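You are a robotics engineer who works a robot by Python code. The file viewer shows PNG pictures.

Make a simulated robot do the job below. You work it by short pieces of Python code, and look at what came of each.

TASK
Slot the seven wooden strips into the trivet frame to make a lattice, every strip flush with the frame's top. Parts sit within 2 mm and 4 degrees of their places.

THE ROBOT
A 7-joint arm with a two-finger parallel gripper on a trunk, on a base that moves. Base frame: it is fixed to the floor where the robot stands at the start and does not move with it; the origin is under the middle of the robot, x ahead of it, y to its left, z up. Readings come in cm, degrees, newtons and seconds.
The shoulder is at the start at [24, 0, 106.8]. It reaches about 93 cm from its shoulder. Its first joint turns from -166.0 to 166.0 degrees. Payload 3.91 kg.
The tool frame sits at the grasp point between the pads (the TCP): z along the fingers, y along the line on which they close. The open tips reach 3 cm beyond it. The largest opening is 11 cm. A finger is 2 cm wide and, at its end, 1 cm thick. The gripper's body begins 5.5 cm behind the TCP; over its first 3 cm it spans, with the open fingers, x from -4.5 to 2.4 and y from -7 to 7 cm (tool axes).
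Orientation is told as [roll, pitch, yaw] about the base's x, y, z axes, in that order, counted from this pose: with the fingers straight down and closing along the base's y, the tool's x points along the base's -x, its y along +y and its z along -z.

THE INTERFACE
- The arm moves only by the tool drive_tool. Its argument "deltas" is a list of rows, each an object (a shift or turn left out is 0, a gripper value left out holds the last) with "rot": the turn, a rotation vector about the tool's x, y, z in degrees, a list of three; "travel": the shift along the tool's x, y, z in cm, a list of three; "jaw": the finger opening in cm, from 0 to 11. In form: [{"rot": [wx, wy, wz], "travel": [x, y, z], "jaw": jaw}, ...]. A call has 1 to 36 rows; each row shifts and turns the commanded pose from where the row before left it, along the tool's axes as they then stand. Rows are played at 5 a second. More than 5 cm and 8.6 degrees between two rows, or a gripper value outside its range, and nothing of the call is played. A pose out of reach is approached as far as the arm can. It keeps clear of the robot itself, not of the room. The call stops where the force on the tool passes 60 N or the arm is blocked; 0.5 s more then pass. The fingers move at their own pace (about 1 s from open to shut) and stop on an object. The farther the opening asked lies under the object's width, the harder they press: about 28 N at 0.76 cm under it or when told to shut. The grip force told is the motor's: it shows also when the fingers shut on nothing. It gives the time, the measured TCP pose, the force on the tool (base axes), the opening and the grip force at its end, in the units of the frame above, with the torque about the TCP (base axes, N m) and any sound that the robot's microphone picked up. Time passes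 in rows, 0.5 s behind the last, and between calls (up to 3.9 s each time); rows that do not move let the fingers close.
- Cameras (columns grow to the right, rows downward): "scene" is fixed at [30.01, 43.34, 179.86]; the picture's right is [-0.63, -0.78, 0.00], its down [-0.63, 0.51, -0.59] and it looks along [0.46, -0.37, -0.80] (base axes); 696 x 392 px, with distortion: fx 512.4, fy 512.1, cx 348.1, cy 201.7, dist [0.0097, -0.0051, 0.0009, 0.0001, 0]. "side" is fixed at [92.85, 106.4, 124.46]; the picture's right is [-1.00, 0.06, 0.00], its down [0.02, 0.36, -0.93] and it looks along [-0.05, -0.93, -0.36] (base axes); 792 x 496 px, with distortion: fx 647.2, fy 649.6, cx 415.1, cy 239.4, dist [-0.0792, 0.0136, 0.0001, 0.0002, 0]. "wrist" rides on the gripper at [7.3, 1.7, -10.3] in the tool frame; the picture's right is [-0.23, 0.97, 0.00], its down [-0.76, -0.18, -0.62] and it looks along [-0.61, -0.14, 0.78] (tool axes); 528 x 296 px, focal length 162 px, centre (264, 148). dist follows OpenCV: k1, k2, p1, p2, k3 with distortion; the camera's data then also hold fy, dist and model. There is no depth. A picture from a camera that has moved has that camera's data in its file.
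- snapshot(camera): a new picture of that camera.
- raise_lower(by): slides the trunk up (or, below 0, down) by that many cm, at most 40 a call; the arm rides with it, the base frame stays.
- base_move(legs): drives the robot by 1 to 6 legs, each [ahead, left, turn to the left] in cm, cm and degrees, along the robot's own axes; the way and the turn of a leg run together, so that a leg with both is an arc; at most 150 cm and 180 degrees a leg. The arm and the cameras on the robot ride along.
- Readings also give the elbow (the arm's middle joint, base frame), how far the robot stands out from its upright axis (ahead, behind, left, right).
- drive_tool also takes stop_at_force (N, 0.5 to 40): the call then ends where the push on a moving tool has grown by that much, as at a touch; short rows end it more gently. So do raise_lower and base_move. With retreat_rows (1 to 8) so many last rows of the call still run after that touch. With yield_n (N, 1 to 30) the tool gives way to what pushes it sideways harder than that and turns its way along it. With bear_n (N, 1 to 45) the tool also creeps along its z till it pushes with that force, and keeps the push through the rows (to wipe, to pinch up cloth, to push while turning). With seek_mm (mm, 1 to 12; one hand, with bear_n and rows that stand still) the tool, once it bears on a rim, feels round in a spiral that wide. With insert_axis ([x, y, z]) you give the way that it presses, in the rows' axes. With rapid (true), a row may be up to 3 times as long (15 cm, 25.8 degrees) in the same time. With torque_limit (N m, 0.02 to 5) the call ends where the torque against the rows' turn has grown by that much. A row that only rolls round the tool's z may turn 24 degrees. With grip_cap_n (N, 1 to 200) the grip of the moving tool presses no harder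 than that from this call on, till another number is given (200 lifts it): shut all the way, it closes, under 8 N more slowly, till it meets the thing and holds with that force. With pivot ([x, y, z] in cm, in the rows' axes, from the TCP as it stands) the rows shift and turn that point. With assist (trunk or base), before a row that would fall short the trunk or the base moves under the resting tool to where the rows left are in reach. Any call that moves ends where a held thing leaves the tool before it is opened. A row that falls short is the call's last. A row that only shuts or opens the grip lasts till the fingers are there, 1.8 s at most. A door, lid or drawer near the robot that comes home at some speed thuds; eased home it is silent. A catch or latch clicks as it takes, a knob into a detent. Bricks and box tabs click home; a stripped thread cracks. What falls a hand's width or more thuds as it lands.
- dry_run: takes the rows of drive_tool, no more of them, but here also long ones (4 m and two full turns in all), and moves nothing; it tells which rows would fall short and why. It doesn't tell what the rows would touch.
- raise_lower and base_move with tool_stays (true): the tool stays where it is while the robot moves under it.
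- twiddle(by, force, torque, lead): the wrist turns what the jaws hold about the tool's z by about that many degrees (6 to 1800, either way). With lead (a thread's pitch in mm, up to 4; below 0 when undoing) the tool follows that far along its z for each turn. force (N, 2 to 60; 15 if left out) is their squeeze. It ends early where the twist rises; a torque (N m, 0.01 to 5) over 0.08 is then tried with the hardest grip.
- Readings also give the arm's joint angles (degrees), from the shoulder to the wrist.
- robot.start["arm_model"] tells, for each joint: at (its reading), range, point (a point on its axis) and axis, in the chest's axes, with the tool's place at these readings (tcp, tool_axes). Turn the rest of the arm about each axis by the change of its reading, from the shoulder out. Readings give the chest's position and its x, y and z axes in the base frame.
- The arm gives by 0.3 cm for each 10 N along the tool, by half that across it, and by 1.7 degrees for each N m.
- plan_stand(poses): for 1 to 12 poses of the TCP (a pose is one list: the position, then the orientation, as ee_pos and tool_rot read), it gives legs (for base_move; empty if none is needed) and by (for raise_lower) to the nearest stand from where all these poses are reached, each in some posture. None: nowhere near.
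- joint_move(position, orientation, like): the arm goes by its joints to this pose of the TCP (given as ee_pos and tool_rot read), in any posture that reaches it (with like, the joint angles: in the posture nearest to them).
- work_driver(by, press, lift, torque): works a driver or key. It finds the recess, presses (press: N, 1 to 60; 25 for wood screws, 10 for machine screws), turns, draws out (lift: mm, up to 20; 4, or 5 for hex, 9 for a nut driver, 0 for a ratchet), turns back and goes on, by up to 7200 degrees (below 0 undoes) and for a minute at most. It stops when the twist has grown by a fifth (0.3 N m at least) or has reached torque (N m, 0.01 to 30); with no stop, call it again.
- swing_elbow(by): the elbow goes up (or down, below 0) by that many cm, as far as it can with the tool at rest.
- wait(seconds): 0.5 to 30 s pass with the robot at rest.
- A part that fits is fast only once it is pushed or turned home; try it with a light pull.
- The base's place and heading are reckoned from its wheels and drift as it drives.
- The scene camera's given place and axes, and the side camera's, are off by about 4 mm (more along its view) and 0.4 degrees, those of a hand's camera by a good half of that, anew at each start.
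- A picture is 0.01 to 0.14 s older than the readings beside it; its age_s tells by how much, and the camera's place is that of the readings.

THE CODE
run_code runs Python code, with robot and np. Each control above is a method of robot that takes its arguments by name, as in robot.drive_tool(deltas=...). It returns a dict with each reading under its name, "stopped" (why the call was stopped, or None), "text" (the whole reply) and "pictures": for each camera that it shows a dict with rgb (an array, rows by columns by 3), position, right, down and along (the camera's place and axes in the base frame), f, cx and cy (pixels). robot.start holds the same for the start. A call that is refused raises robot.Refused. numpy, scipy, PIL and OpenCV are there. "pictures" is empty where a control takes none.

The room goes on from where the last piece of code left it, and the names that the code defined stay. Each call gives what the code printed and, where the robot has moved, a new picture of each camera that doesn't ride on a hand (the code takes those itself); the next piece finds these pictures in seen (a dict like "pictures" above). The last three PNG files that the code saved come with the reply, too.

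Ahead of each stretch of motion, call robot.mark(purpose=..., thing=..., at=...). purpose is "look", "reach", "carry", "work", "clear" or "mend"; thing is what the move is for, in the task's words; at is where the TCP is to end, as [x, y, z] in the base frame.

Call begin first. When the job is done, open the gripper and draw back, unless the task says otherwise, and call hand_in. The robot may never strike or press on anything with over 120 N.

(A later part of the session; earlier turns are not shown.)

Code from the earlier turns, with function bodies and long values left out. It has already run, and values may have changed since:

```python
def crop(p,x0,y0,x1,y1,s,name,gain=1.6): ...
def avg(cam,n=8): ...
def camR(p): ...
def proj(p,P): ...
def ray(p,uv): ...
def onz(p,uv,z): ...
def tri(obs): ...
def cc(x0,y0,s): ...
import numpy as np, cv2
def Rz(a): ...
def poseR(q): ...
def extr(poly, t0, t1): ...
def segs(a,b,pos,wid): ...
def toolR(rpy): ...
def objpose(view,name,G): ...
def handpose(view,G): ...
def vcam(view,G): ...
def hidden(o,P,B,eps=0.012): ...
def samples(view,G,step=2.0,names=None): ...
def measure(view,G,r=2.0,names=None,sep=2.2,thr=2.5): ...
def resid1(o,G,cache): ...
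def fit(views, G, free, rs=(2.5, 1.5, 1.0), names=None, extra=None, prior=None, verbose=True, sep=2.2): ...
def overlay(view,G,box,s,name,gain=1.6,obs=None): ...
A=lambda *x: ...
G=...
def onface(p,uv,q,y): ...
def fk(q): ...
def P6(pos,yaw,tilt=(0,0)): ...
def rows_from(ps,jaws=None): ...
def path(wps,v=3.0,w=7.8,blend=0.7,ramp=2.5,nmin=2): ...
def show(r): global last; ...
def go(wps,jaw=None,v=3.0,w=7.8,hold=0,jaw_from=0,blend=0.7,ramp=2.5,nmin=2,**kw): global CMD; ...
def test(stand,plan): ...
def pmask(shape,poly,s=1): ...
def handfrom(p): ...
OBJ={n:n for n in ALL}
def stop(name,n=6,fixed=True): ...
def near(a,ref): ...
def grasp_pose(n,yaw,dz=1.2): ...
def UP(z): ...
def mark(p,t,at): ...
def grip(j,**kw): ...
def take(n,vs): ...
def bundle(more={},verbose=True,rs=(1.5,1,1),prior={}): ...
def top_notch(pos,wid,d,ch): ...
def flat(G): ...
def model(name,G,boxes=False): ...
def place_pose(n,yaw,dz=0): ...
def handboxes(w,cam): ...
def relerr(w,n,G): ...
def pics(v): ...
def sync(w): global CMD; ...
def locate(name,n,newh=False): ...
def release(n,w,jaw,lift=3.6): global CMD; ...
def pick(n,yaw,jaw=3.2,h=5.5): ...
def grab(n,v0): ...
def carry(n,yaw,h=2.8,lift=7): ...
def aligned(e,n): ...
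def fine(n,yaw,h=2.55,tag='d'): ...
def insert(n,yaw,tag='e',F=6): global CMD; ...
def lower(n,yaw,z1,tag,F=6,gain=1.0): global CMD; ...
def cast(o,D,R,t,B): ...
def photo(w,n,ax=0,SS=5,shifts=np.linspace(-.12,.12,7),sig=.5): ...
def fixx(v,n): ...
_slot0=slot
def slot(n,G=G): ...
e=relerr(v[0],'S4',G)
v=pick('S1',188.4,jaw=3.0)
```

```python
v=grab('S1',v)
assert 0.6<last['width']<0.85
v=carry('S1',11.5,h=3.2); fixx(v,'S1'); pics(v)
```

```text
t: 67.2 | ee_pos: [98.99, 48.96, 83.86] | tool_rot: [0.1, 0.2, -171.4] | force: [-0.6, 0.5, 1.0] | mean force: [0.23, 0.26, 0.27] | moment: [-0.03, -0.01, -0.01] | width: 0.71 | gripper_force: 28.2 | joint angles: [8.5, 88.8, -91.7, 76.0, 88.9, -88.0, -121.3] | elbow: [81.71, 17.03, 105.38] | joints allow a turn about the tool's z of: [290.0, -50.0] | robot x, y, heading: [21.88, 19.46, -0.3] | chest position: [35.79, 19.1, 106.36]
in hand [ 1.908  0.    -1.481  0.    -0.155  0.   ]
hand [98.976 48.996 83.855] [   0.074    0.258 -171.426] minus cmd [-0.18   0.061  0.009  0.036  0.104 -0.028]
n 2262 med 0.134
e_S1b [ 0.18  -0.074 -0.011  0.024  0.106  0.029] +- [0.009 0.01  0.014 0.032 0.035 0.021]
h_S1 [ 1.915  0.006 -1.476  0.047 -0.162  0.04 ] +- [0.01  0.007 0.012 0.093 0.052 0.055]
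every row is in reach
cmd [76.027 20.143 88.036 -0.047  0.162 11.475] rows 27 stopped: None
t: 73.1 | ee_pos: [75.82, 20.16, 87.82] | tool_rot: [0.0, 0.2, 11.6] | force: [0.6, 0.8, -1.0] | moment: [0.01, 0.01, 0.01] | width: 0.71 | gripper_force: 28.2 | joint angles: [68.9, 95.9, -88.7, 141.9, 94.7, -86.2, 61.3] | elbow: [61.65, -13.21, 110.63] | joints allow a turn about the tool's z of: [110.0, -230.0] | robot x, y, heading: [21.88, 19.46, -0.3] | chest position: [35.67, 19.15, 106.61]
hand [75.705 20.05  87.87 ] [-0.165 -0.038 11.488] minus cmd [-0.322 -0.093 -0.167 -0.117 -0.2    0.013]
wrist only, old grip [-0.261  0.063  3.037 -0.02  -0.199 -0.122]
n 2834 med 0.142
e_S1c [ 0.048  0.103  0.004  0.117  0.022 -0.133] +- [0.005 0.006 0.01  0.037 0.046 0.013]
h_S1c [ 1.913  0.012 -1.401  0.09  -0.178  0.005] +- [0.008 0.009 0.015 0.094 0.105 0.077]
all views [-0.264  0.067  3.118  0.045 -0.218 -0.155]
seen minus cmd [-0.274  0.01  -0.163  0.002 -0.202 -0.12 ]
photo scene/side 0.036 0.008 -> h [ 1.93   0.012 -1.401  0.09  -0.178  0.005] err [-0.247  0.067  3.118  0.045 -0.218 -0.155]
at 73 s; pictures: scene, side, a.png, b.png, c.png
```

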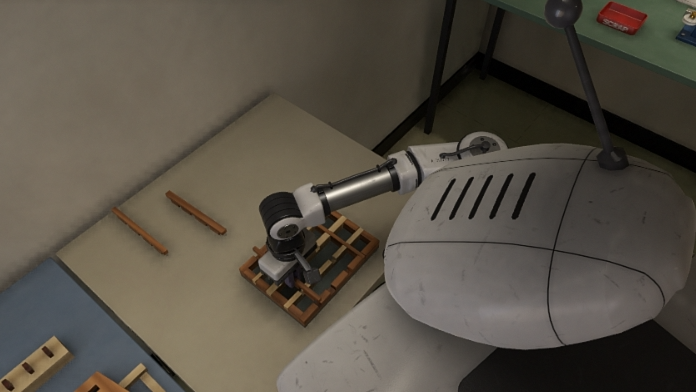

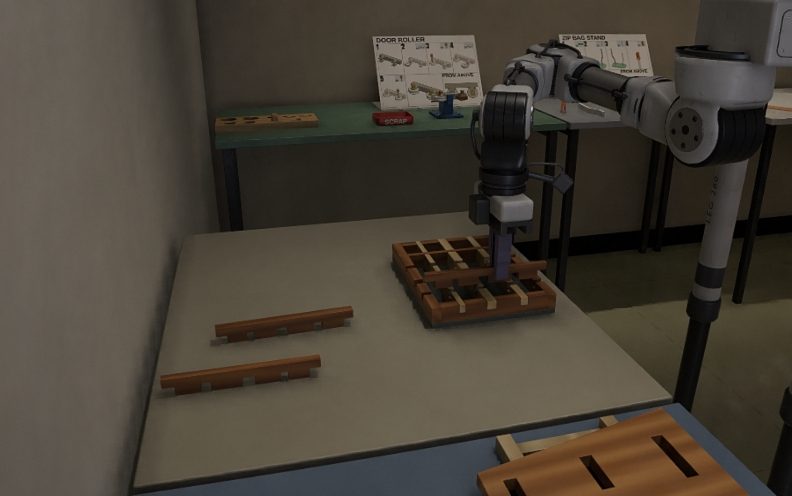

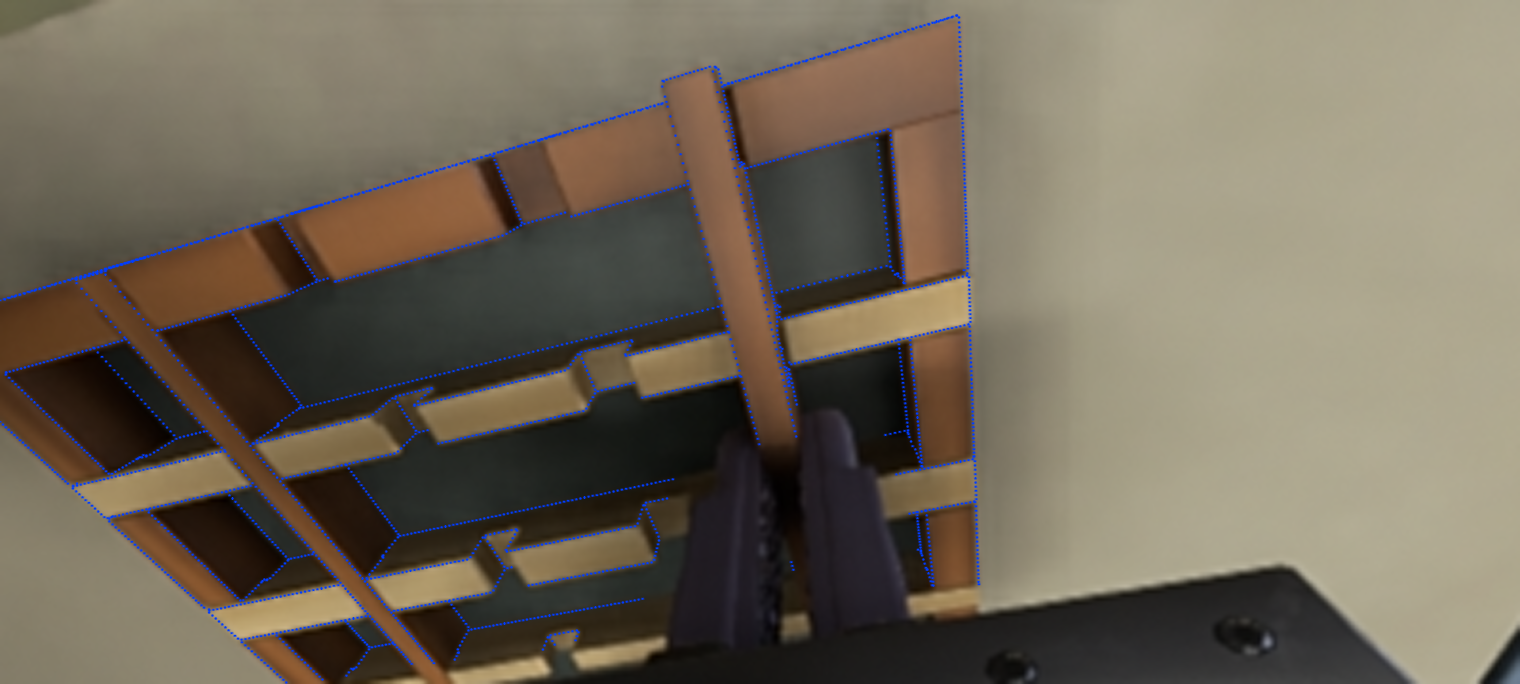

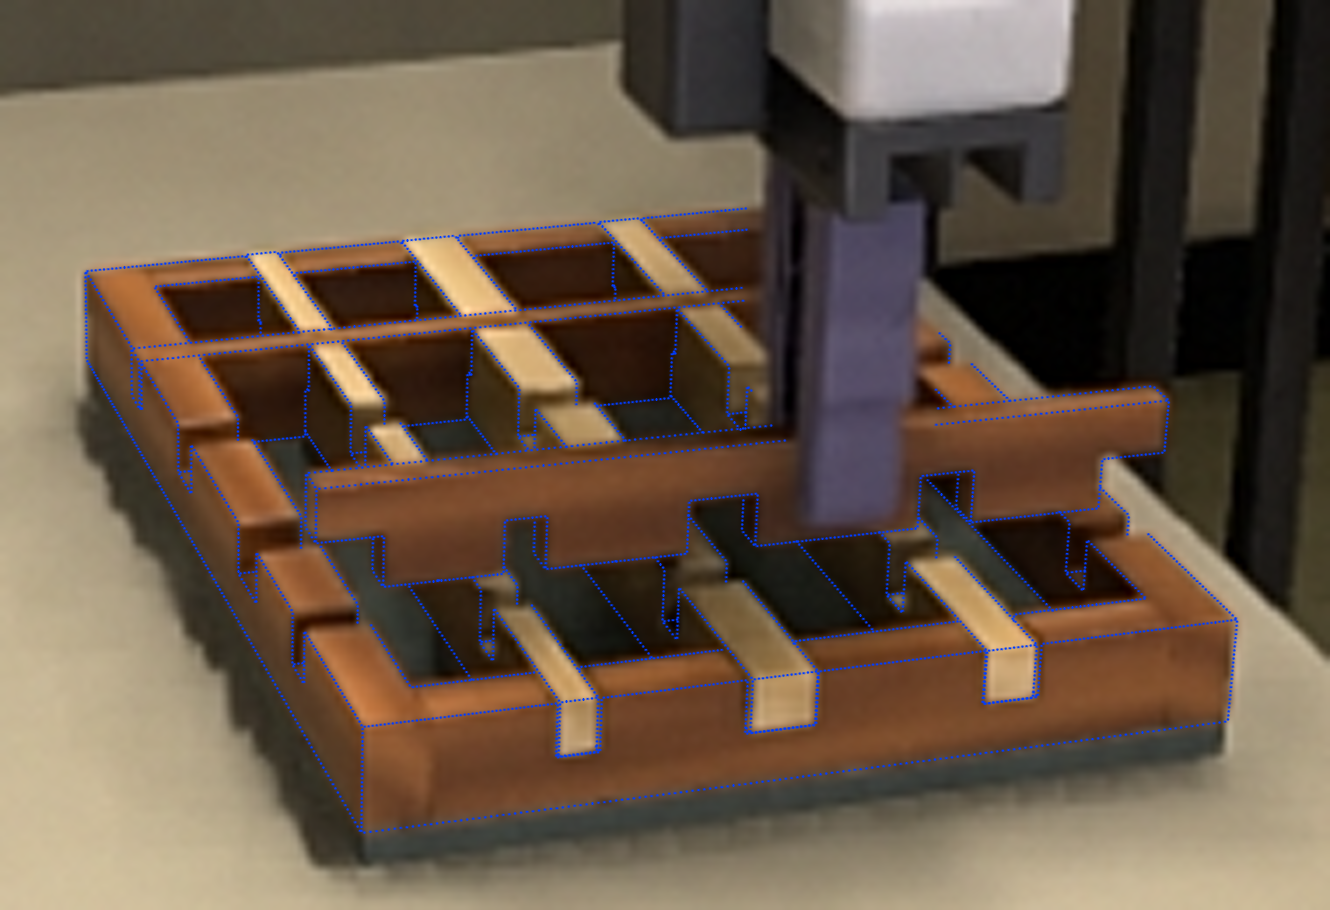

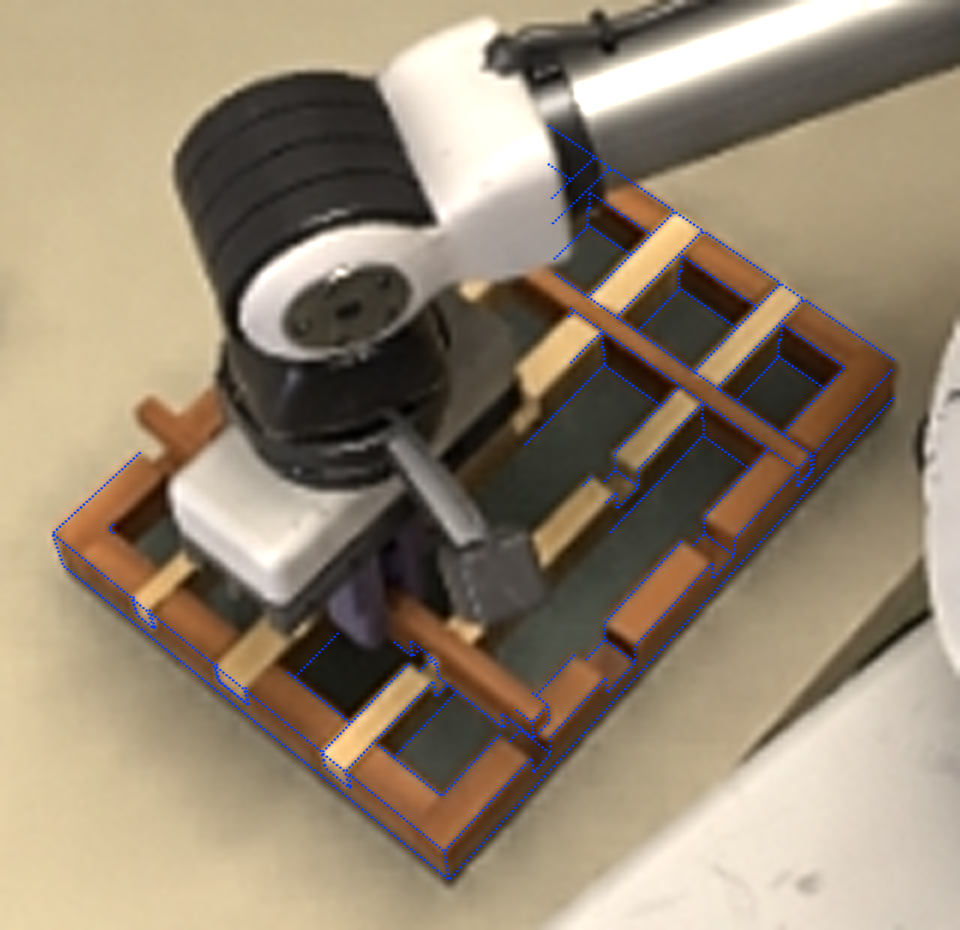

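```python
def approach(n,yaw):
    v=fine(n,yaw); fixx(v,n); e=relerr(v[0],n,G)
    if abs(e[0])<.08 and abs(e[1])<.09:
        v=lower(n,yaw,1.42,'e',F=3,gain=.6); fixx(v,n)
    return v
v=approach('S1',11.5)
overlay(v[2],G,(380,205,570,335),7,'b.png',2.0)
```

```text
cmd [76.014 20.135 87.313 -0.09   0.178 11.509] rows 2 stopped: None
t: 73.7 | ee_pos: [76.0, 20.1, 87.3] | tool_rot: [0.0, 0.2, 11.6] | force: [-0.3, -0.2, 0.4] | moment: [-0.01, 0.0, -0.01] | width: 0.71 | gripper_force: 27.9 | joint angles: [68.7, 95.6, -89.7, 141.5, 93.7, -85.9, 61.1] | elbow: [61.76, -13.02, 110.1] | joints allow a turn about the tool's z of: [110.0, -230.0] | robot x, y, heading: [21.88, 19.46, -0.3] | chest position: [35.68, 19.15, 106.61]
hand [75.922 20.25  87.297] [-0.026 -0.049 11.452] minus cmd [-0.093  0.116 -0.016  0.064 -0.227 -0.057]
wrist only, old grip [ 0.025 -0.002  2.606  0.034 -0.156 -0.074]
n 2756 med 0.144
e_S1d [ 0.113 -0.113  0.068 -0.038  0.061 -0.016] +- [0.004 0.006 0.009 0.035 0.047 0.014]
h_S1d [ 1.91   0.01  -1.387  0.112 -0.26  -0.029] +- [0.008 0.009 0.015 0.095 0.106 0.078]
all views [ 0.005 -0.005  2.623  0.062 -0.242 -0.107]
seen minus cmd [ 0.02   0.003  0.053  0.039 -0.16  -0.073]
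photo scene/side 0.025 -0.022 -> h [ 1.902  0.01  -1.387  0.112 -0.26  -0.029] err [-0.003 -0.005  2.623  0.062 -0.242 -0.107]
stopped: None
t: 75.1 | ee_pos: [76.03, 20.11, 86.13] | tool_rot: [0.0, 0.1, 11.7] | force: [-0.1, 0.3, 0.2] | moment: [0.0, 0.01, 0.04] | width: 0.71 | gripper_force: 28.3 | joint angles: [68.5, 94.7, -91.7, 141.5, 91.7, -85.3, 61.1] | elbow: [62.02, -13.09, 109.51] | joints allow a turn about the tool's z of: [110.0, -230.0] | robot x, y, heading: [21.88, 19.46, -0.3] | chest position: [35.68, 19.16, 106.61]
hand [75.903 20.094 86.131] [-0.102  0.016 11.522] minus cmd [-0.136 -0.046 -0.04  -0.015 -0.148  0.021]
wrist only, old grip [ 0.034 -0.04   1.467  0.028 -0.19  -0.09 ]
n 2738 med 0.152
e_S1e [ 0.176  0.016  0.081  0.012  0.053 -0.067] +- [0.003 0.005 0.008 0.032 0.044 0.013]
h_S1e [ 1.906  0.005 -1.37   0.106 -0.372 -0.027] +- [0.009 0.009 0.014 0.097 0.104 0.078]
all views [ 0.037 -0.045  1.485  0.026 -0.307 -0.086]
seen minus cmd [ 0.039 -0.03   0.042  0.007 -0.098 -0.045]
photo scene/side 0.007 0.045 -> h [ 1.939  0.005 -1.37   0.106 -0.372 -0.027] err [ 0.071 -0.045  1.485  0.026 -0.307 -0.086]
at 75 s; pictures: scene, side, b.png
```

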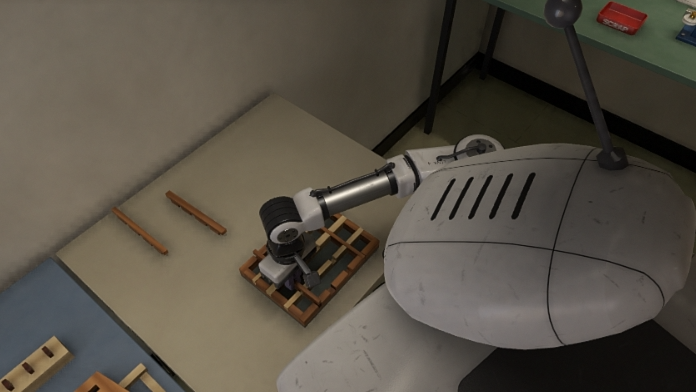

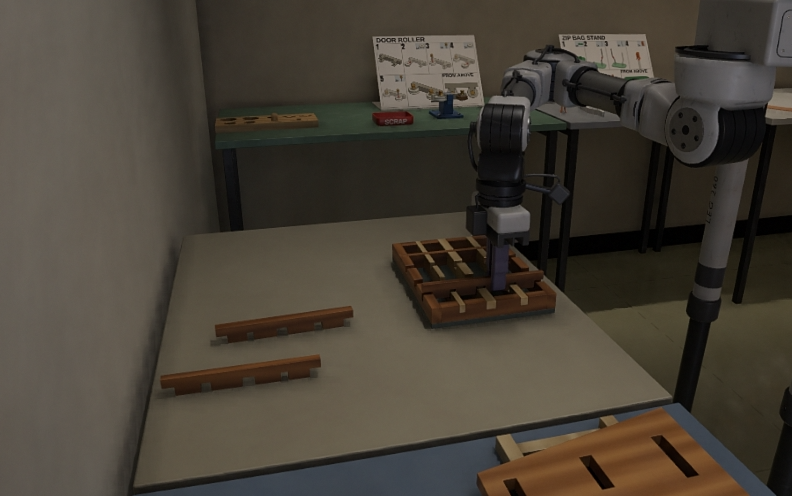

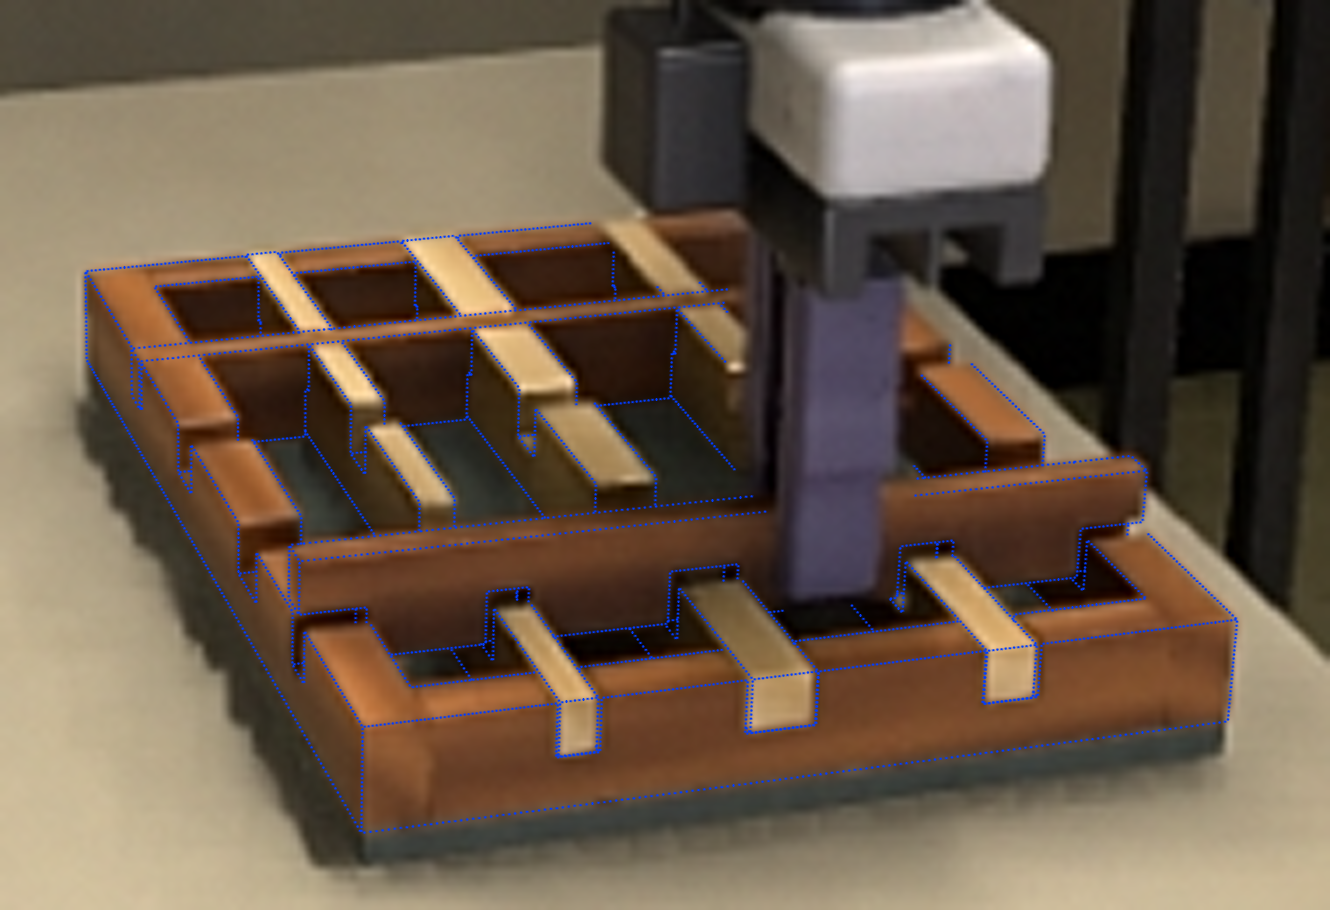

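```python
G[OBJ['S1']][0]=1.917
v=lower('S1',11.5,-.3,'f',F=8,gain=.85)
pics(v)
```

```text
stopped: stopped in row 7: the force on the tool changed by as much as was asked; the commanded pose now lies on the row's line, as far along as the tool got
t: 77.2 | ee_pos: [75.91, 20.12, 84.7] | tool_rot: [-0.3, 0.6, 11.5] | force: [0.0, -0.1, 0.4] | moment: [0.0, 0.0, 0.03] | width: 0.71 | gripper_force: 27.8 | joint angles: [67.9, 93.8, -94.2, 141.4, 89.3, -84.9, 61.6] | elbow: [62.42, -12.78, 108.39] | joints allow a turn about the tool's z of: [110.0, -230.0] | robot x, y, heading: [21.88, 19.46, -0.3] | chest position: [35.68, 19.16, 106.61] | stopped in row 7: the force on the tool changed by as much as was asked; the commanded pose now lies on the row's line, as far along as the tool got
hand [75.946 20.083 84.779] [-0.427  0.345 11.435] minus cmd [-0.091 -0.055  0.342 -0.325  0.019 -0.094]
wrist only, old grip [-0.033  0.009  0.063 -0.198  0.014 -0.114]
n 2737 med 0.152
e_S1f [ 0.048  0.072  0.019  0.102  0.075 -0.009] +- [0.003 0.004 0.007 0.029 0.042 0.013]
h_S1f [ 1.903  0.002 -1.432  0.057 -0.41  -0.04 ] +- [0.011 0.01  0.015 0.093 0.124 0.078]
all views [-0.048  0.005 -0.002 -0.256 -0.012 -0.127]
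seen minus cmd [-0.043  0.016  0.361 -0.21   0.073 -0.102]
at 77 s; pictures: scene, side, a.png, b.png, c.png
```

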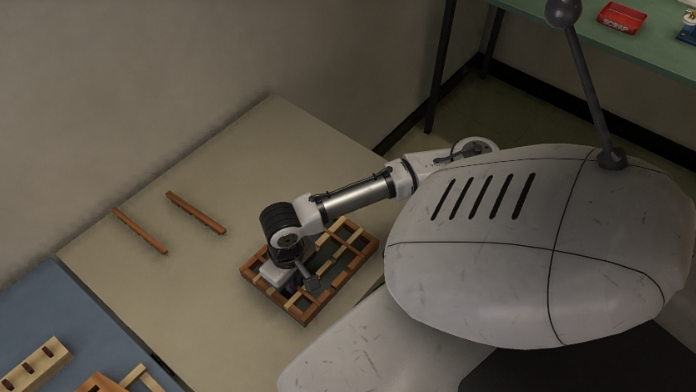

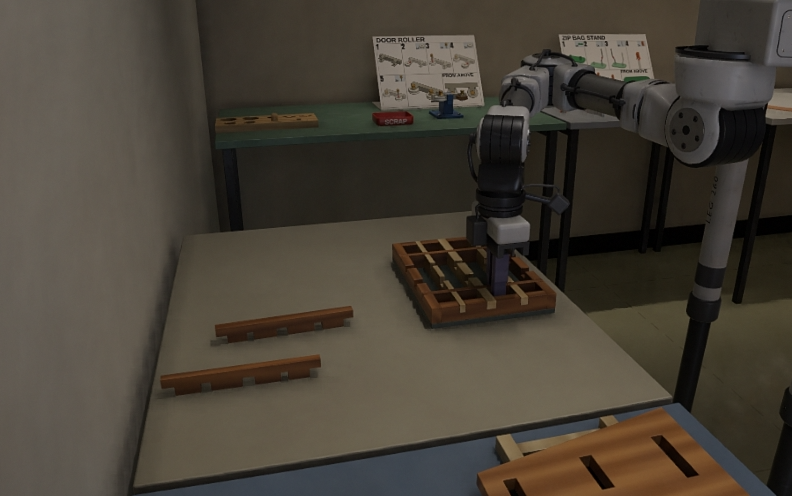

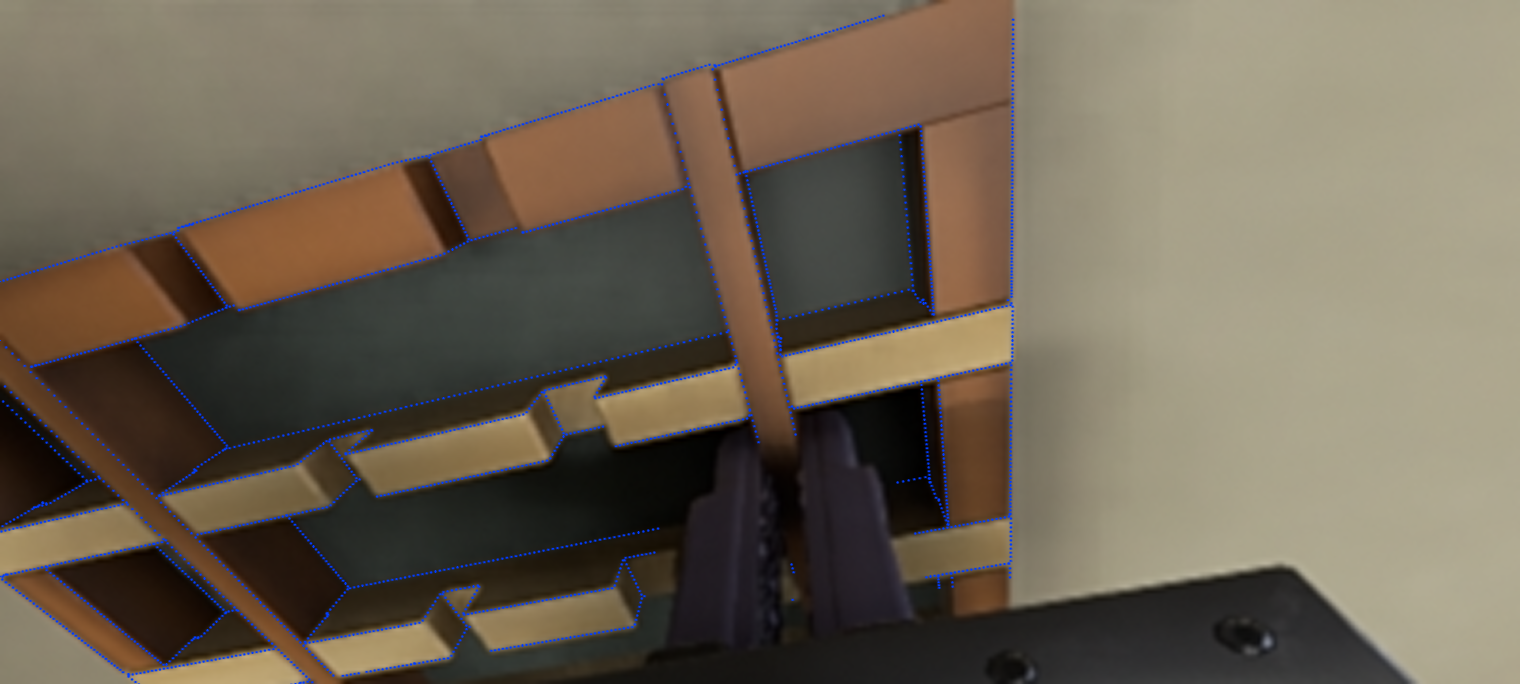

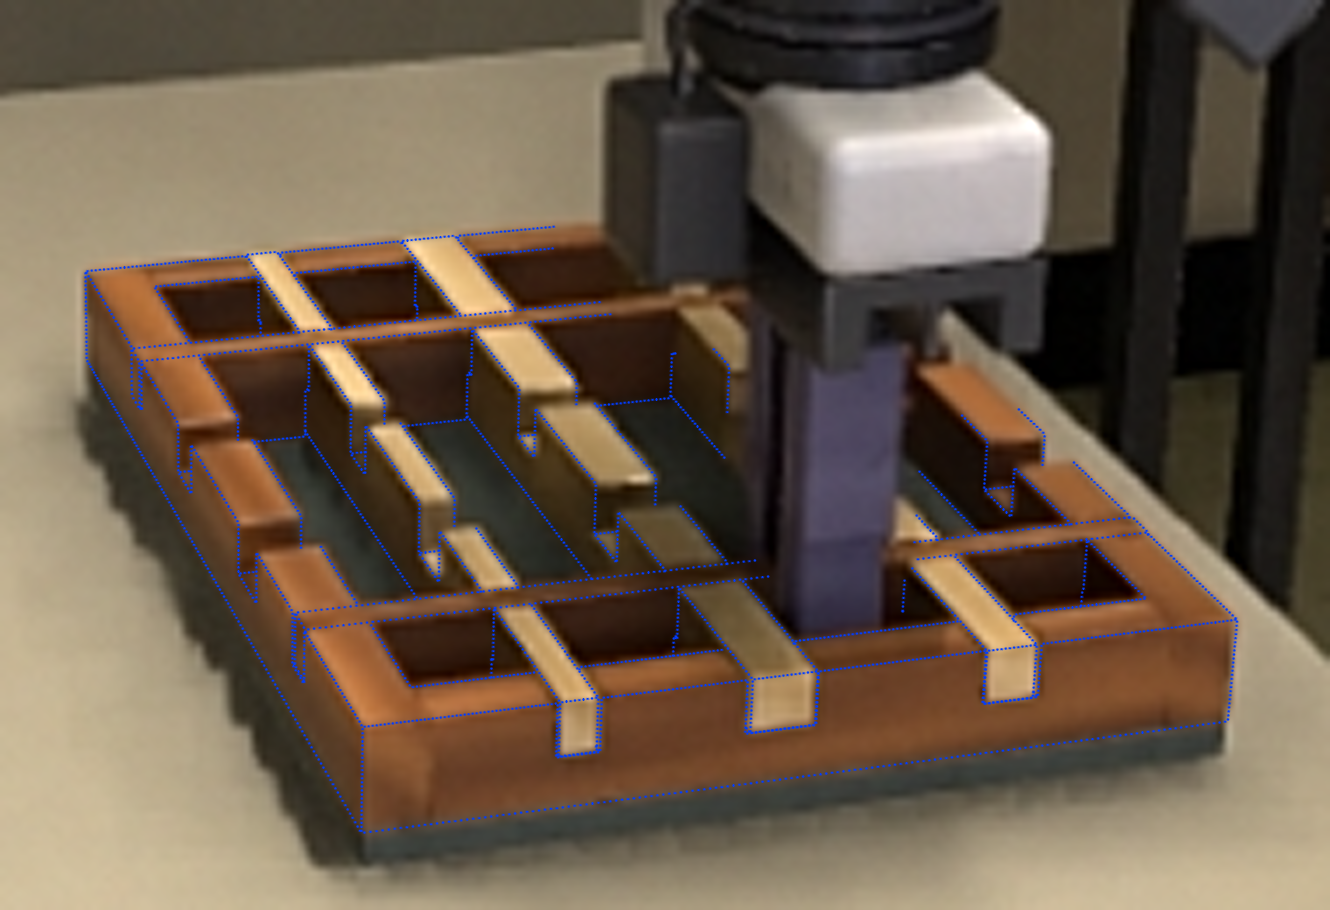

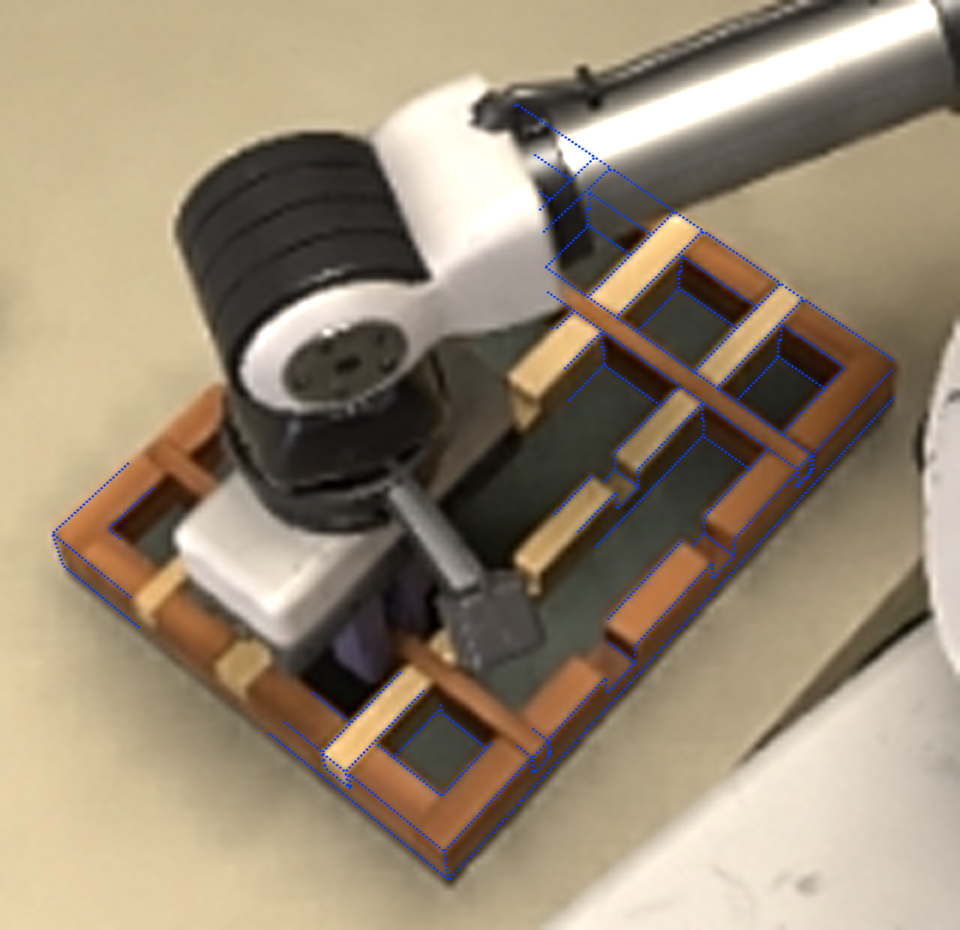

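```python
release('S1',v[0],2.3)
v=pick('S3',14.8,jaw=3.4)
overlay(v[0],G,(60,0,460,180),3.8,'a.png',1.2)
```

```text
stopped None
t: 79.3 | ee_pos: [76.09, 20.25, 88.41] | tool_rot: [-0.3, 0.5, 11.5] | force: [0.1, -0.3, 0.1] | moment: [-0.01, 0.0, -0.02] | width: 2.31 | gripper_force: 0.0 | joint angles: [68.4, 95.7, -87.6, 141.2, 95.7, -87.6, 61.1] | elbow: [62.0, -12.81, 110.38] | joints allow a turn about the tool's z of: [110.0, -230.0] | robot x, y, heading: [21.88, 19.46, -0.3] | chest position: [35.68, 19.16, 106.61]
every row is in reach
cmd [104.406  26.261  83.705   0.      0.     14.781] rows 15 stopped: None
t: 82.6 | ee_pos: [104.45, 26.42, 83.54] | tool_rot: [0.1, 0.0, 15.1] | force: [-0.2, 0.6, -0.4] | moment: [0.01, -0.04, -0.03] | width: 3.41 | gripper_force: 0.1 | joint angles: [33.2, 91.4, -94.5, 81.2, 92.3, -85.7, 32.6] | elbow: [77.81, 2.51, 106.58] | joints allow a turn about the tool's z of: [140.0, -200.0] | robot x, y, heading: [21.88, 19.46, -0.3] | chest position: [35.58, 19.16, 105.99]
hand [104.306  26.471  83.72 ] [ 0.172  0.039 15.041] minus cmd [-0.099  0.21   0.015  0.172  0.039  0.26 ]
seen minus cmd [ 0.026  0.163 -0.039  0.038  0.196  0.258]
strip in hand frame [ 1.886 -0.161 -1.304]
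at 83 s; pictures: scene, side, a.png
```

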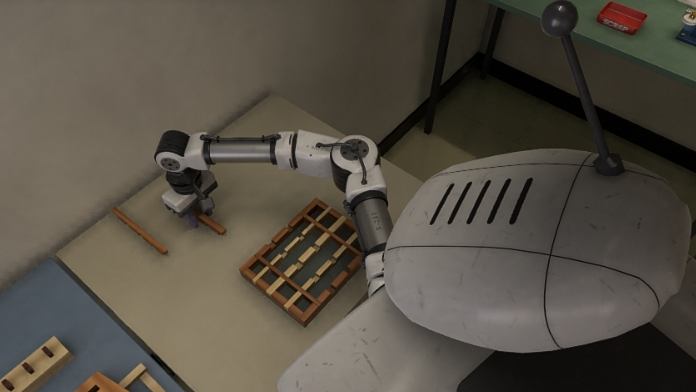

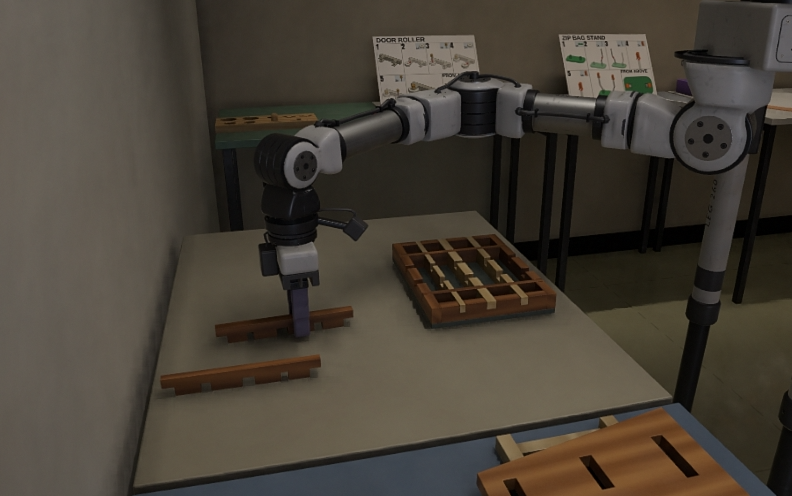

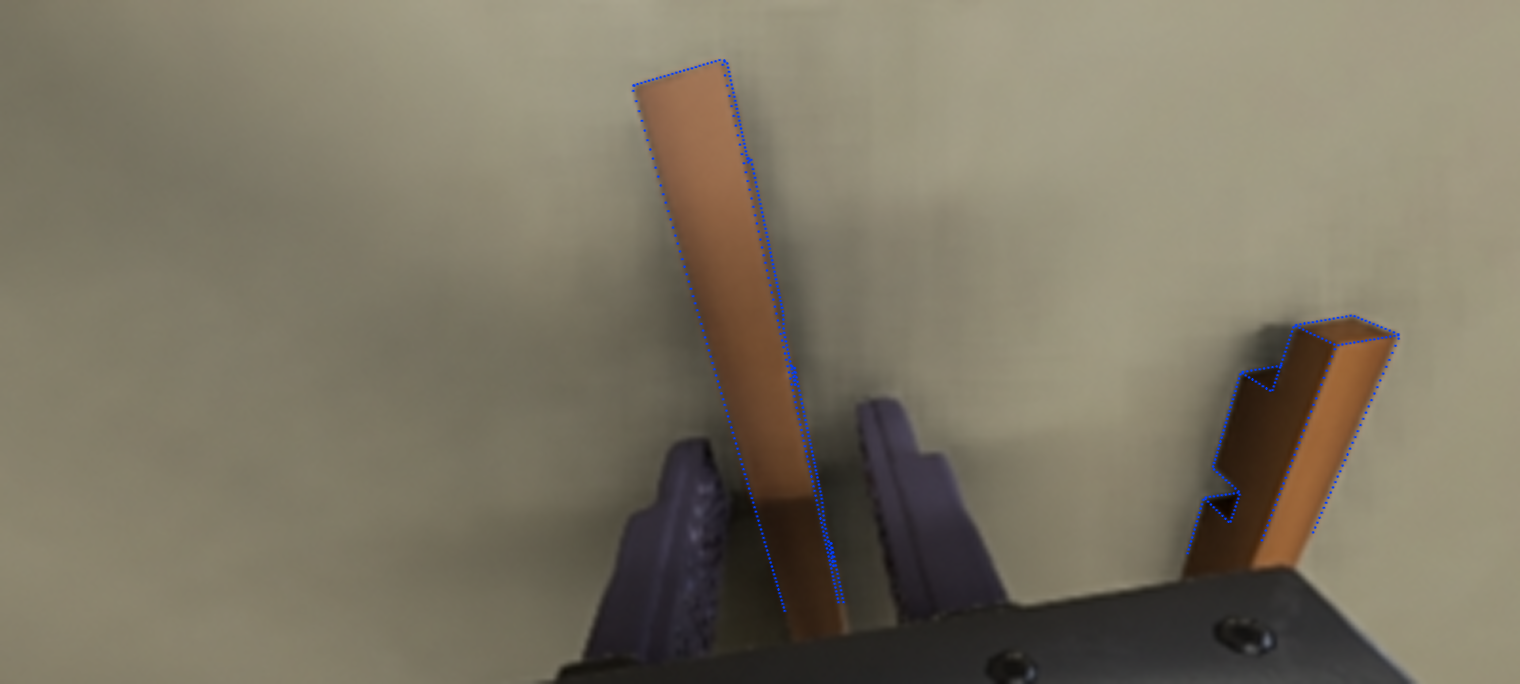

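```python
v=grab('S3',v)
assert 1.2<last['width']<1.45
v=carry('S3',11.5,h=3.2); fixx(v,'S3'); pics(v)
```

```text
t: 83.6 | ee_pos: [104.44, 26.42, 83.55] | tool_rot: [0.1, -0.1, 15.1] | force: [-0.3, 0.7, -0.1] | mean force: [0.23, -0.06, -0.01] | moment: [0.04, -0.04, 0.01] | width: 1.31 | gripper_force: 28.2 | joint angles: [33.3, 91.3, -94.4, 81.3, 92.2, -85.7, 32.6] | elbow: [77.63, 1.98, 106.61] | joints allow a turn about the tool's z of: [140.0, -200.0] | robot x, y, heading: [21.88, 19.46, -0.3] | chest position: [35.57, 19.16, 105.99]
in hand [ 1.886  0.    -1.304  0.    -0.196  0.   ]
hand [104.295  26.472  83.726] [ 0.171 -0.009 15.035] minus cmd [-0.137  0.048  0.06   0.134 -0.205 -0.004]
n 2107 med 0.137
e_S3b [ 0.132 -0.062 -0.045 -0.182  0.17  -0.001] +- [0.009 0.012 0.015 0.047 0.048 0.041]
h_S3 [ 1.897  0.008 -1.311  0.002 -0.237 -0.136] +- [0.006 0.009 0.02  0.099 0.067 0.068]
every row is in reach
cmd [76.883 16.042 87.875 -0.001  0.237 11.651] rows 16 stopped: None
t: 87.2 | ee_pos: [76.91, 15.81, 87.62] | tool_rot: [0.1, 0.3, 11.7] | force: [0.5, 0.0, -0.2] | moment: [0.01, 0.0, -0.04] | width: 1.31 | gripper_force: 28.1 | joint angles: [75.7, 95.1, -88.9, 139.6, 94.4, -86.9, 51.9] | elbow: [57.87, -14.46, 109.6] | joints allow a turn about the tool's z of: [120.0, -220.0] | robot x, y, heading: [21.88, 19.46, -0.3] | chest position: [35.65, 19.22, 106.53]
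hand [76.905 15.859 87.625] [-0.003  0.044 11.666] minus cmd [ 0.022 -0.183 -0.25  -0.002 -0.193  0.015]
wrist only, old grip [-0.023 -0.21   3.024  0.234 -0.023 -0.085]
n 2670 med 0.153
e_S3c [-0.003 -0.027  0.071  0.184  0.215 -0.103] +- [0.004 0.006 0.005 0.033 0.049 0.015]
h_S3c [ 1.894  0.013 -1.335 -0.013 -0.081 -0.186] +- [0.006 0.01  0.013 0.098 0.107 0.075]
all views [-0.025 -0.203  2.999  0.206  0.137 -0.137]
seen minus cmd [ 0.02  -0.21  -0.179  0.221 -0.02  -0.087]
photo scene/side -0.013 -0.002 -> h [ 1.889  0.013 -1.335 -0.013 -0.081 -0.186] err [-0.03  -0.203  2.999  0.206  0.137 -0.137]
at 87 s; pictures: scene, side, a.png, b.png, c.png
```

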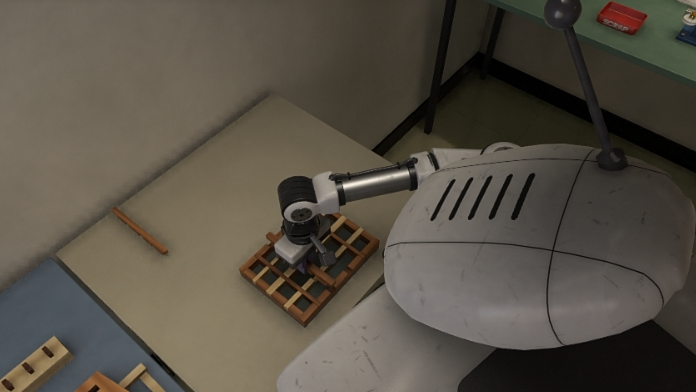

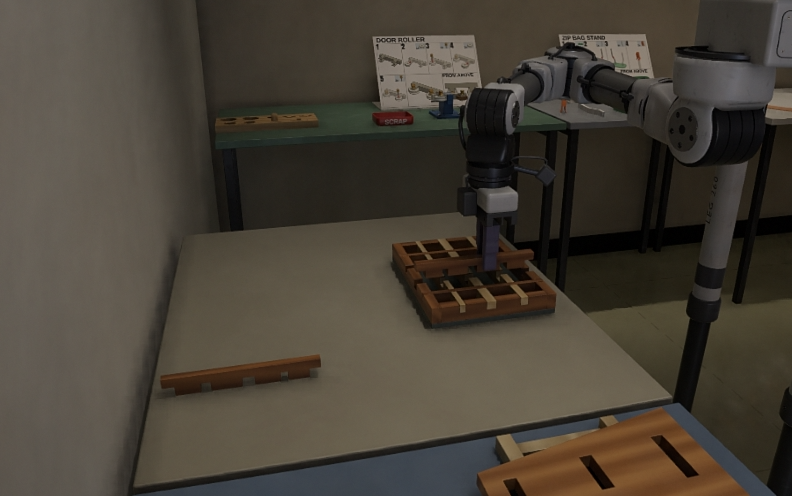

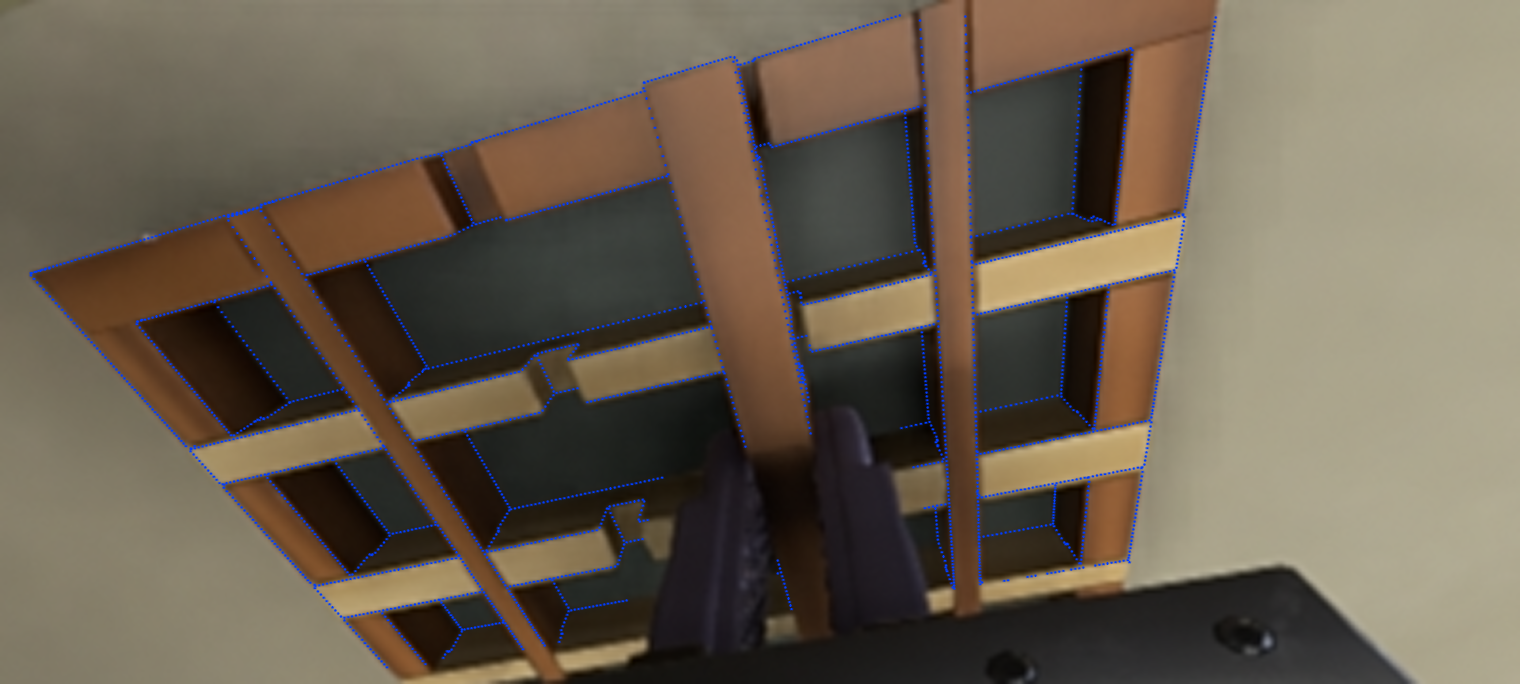

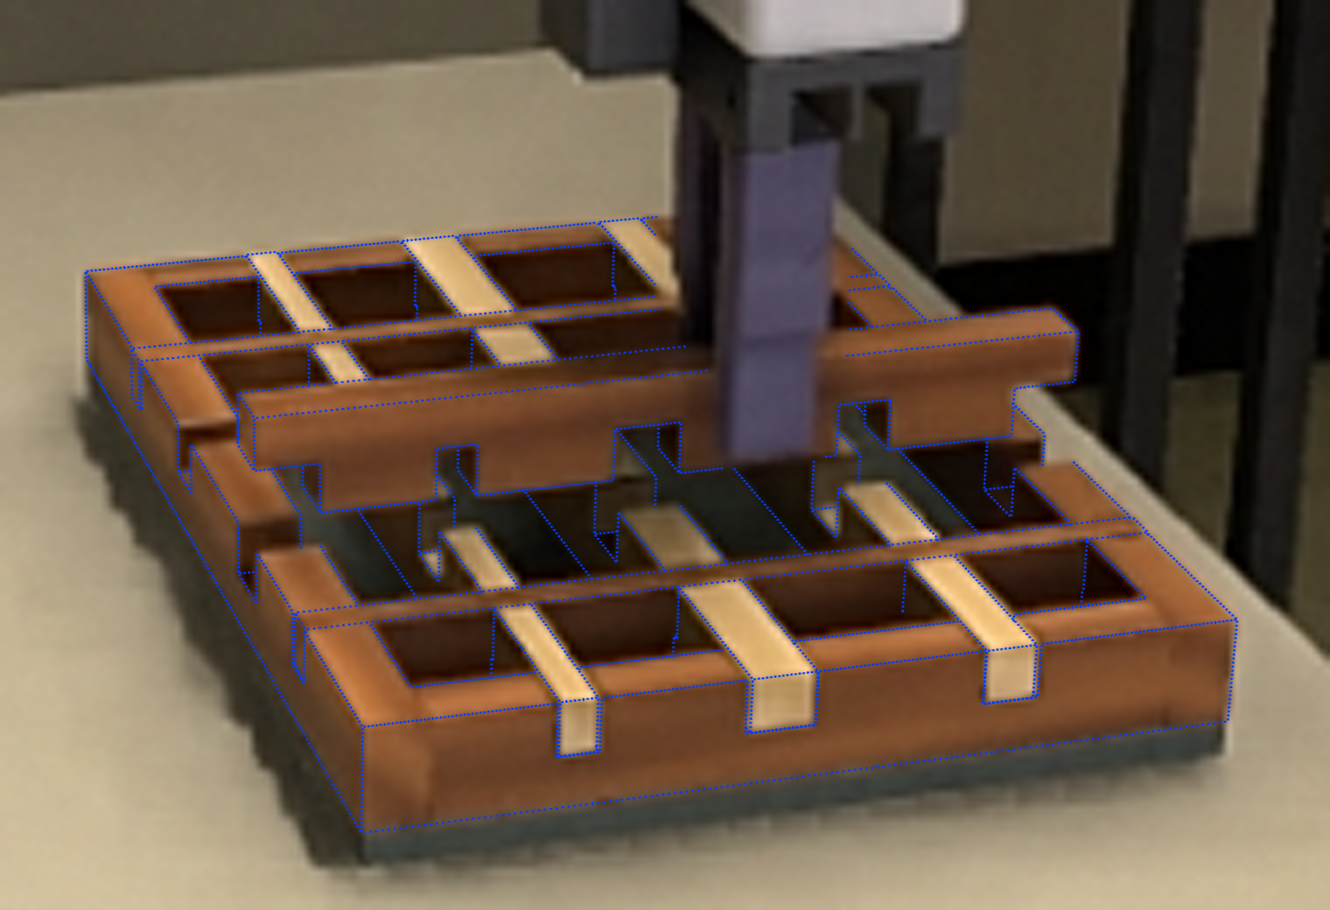

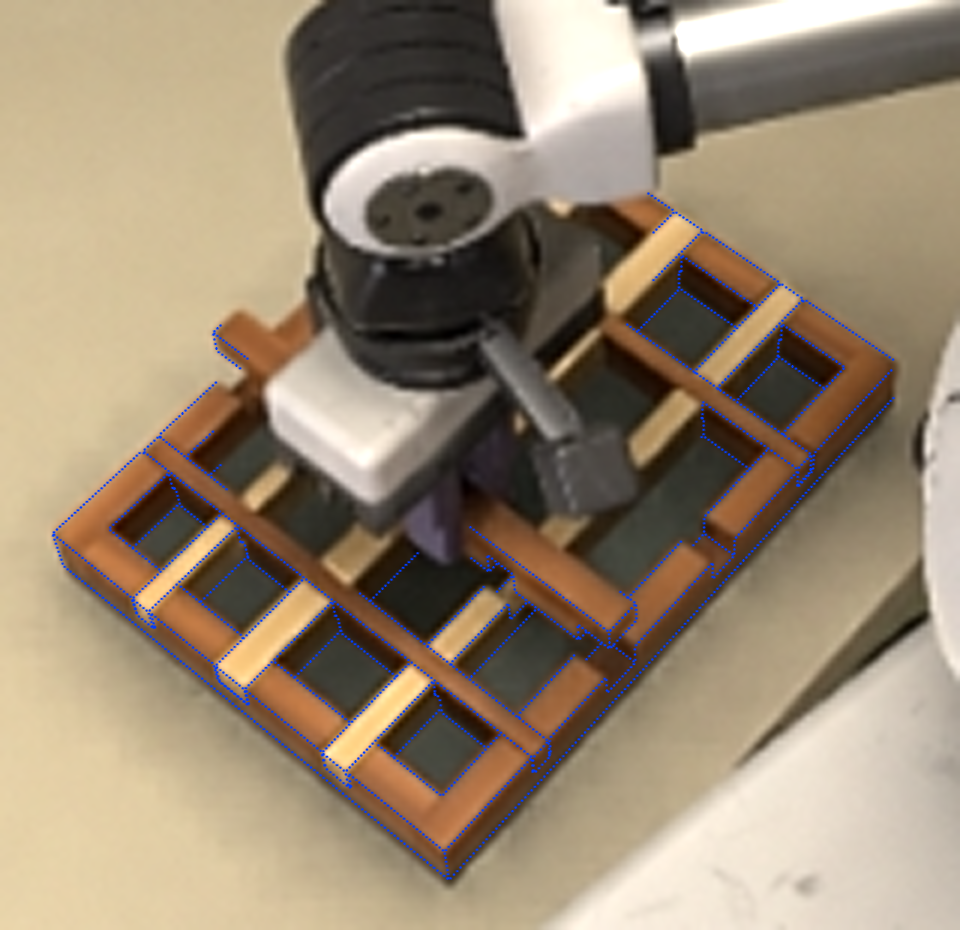

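```python
v=approach('S3',11.5)
overlay(v[0],G,(160,0,360,150),6,'a.png',1.3)
```

```text
cmd [76.888 16.036 87.243  0.013  0.081 11.701] rows 2 stopped: None
t: 88.3 | ee_pos: [76.91, 16.1, 87.21] | tool_rot: [-0.2, 0.1, 11.7] | force: [0.0, 0.1, -0.4] | moment: [0.01, 0.03, -0.02] | width: 1.31 | gripper_force: 28.4 | joint angles: [75.2, 94.9, -89.7, 139.8, 93.2, -86.6, 52.7] | elbow: [58.32, -14.66, 109.57] | joints allow a turn about the tool's z of: [120.0, -220.0] | robot x, y, heading: [21.88, 19.46, -0.3] | chest position: [35.65, 19.21, 106.53]
hand [76.982 15.995 87.08 ] [-0.212 -0.182 11.625] minus cmd [ 0.094 -0.041 -0.163 -0.225 -0.262 -0.076]
wrist only, old grip [ 0.065 -0.029  2.561 -0.069 -0.118 -0.149]
n 2679 med 0.146
e_S3d [-0.029  0.034  0.169  0.113  0.173 -0.072] +- [0.004 0.005 0.005 0.032 0.047 0.014]
h_S3d [ 1.891  0.013 -1.334 -0.027  0.035 -0.22 ] +- [0.006 0.01  0.013 0.098 0.106 0.076]
all views [ 0.067 -0.027  2.56  -0.093  0.    -0.182]
seen minus cmd [ 0.065 -0.007  0.006 -0.079 -0.116 -0.149]
photo scene/side -0.025 -0.015 -> h [ 1.873  0.013 -1.334 -0.027  0.035 -0.22 ] err [ 0.049 -0.027  2.56  -0.093  0.    -0.182]
stopped: None
t: 89.6 | ee_pos: [76.79, 16.18, 86.1] | tool_rot: [-0.2, 0.0, 12.1] | force: [-0.4, 0.3, 0.2] | moment: [0.0, 0.02, 0.0] | width: 1.31 | gripper_force: 27.7 | joint angles: [75.0, 94.1, -91.5, 140.0, 91.3, -86.0, 52.6] | elbow: [58.53, -14.97, 108.99] | joints allow a turn about the tool's z of: [120.0, -220.0] | robot x, y, heading: [21.88, 19.46, -0.3] | chest position: [35.65, 19.22, 106.53]
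hand [76.759 16.117 86.161] [-0.195 -0.039 12.191] minus cmd [-0.164  0.083  0.052 -0.185 -0.004  0.529]
wrist only, old grip [-0.019  0.113  1.477 -0.19  -0.017  0.33 ]
n 2678 med 0.155
e_S3e [ 0.103  0.022  0.004  0.032  0.001 -0.124] +- [0.003 0.004 0.005 0.028 0.045 0.013]
h_S3e [ 1.892  0.01  -1.322 -0.043 -0.03  -0.242] +- [0.006 0.01  0.013 0.099 0.109 0.082]
all views [ 0.001  0.11   1.489 -0.207 -0.076  0.309]
seen minus cmd [-0.06   0.104  0.057 -0.154 -0.01   0.405]
photo scene/side 1.391 0.036 -> h [ 2.012  0.009 -1.322 -0.043 -0.03  -0.242] err [ 0.121  0.111  1.489 -0.207 -0.076  0.309]
at 90 s; pictures: scene, side, a.png
```

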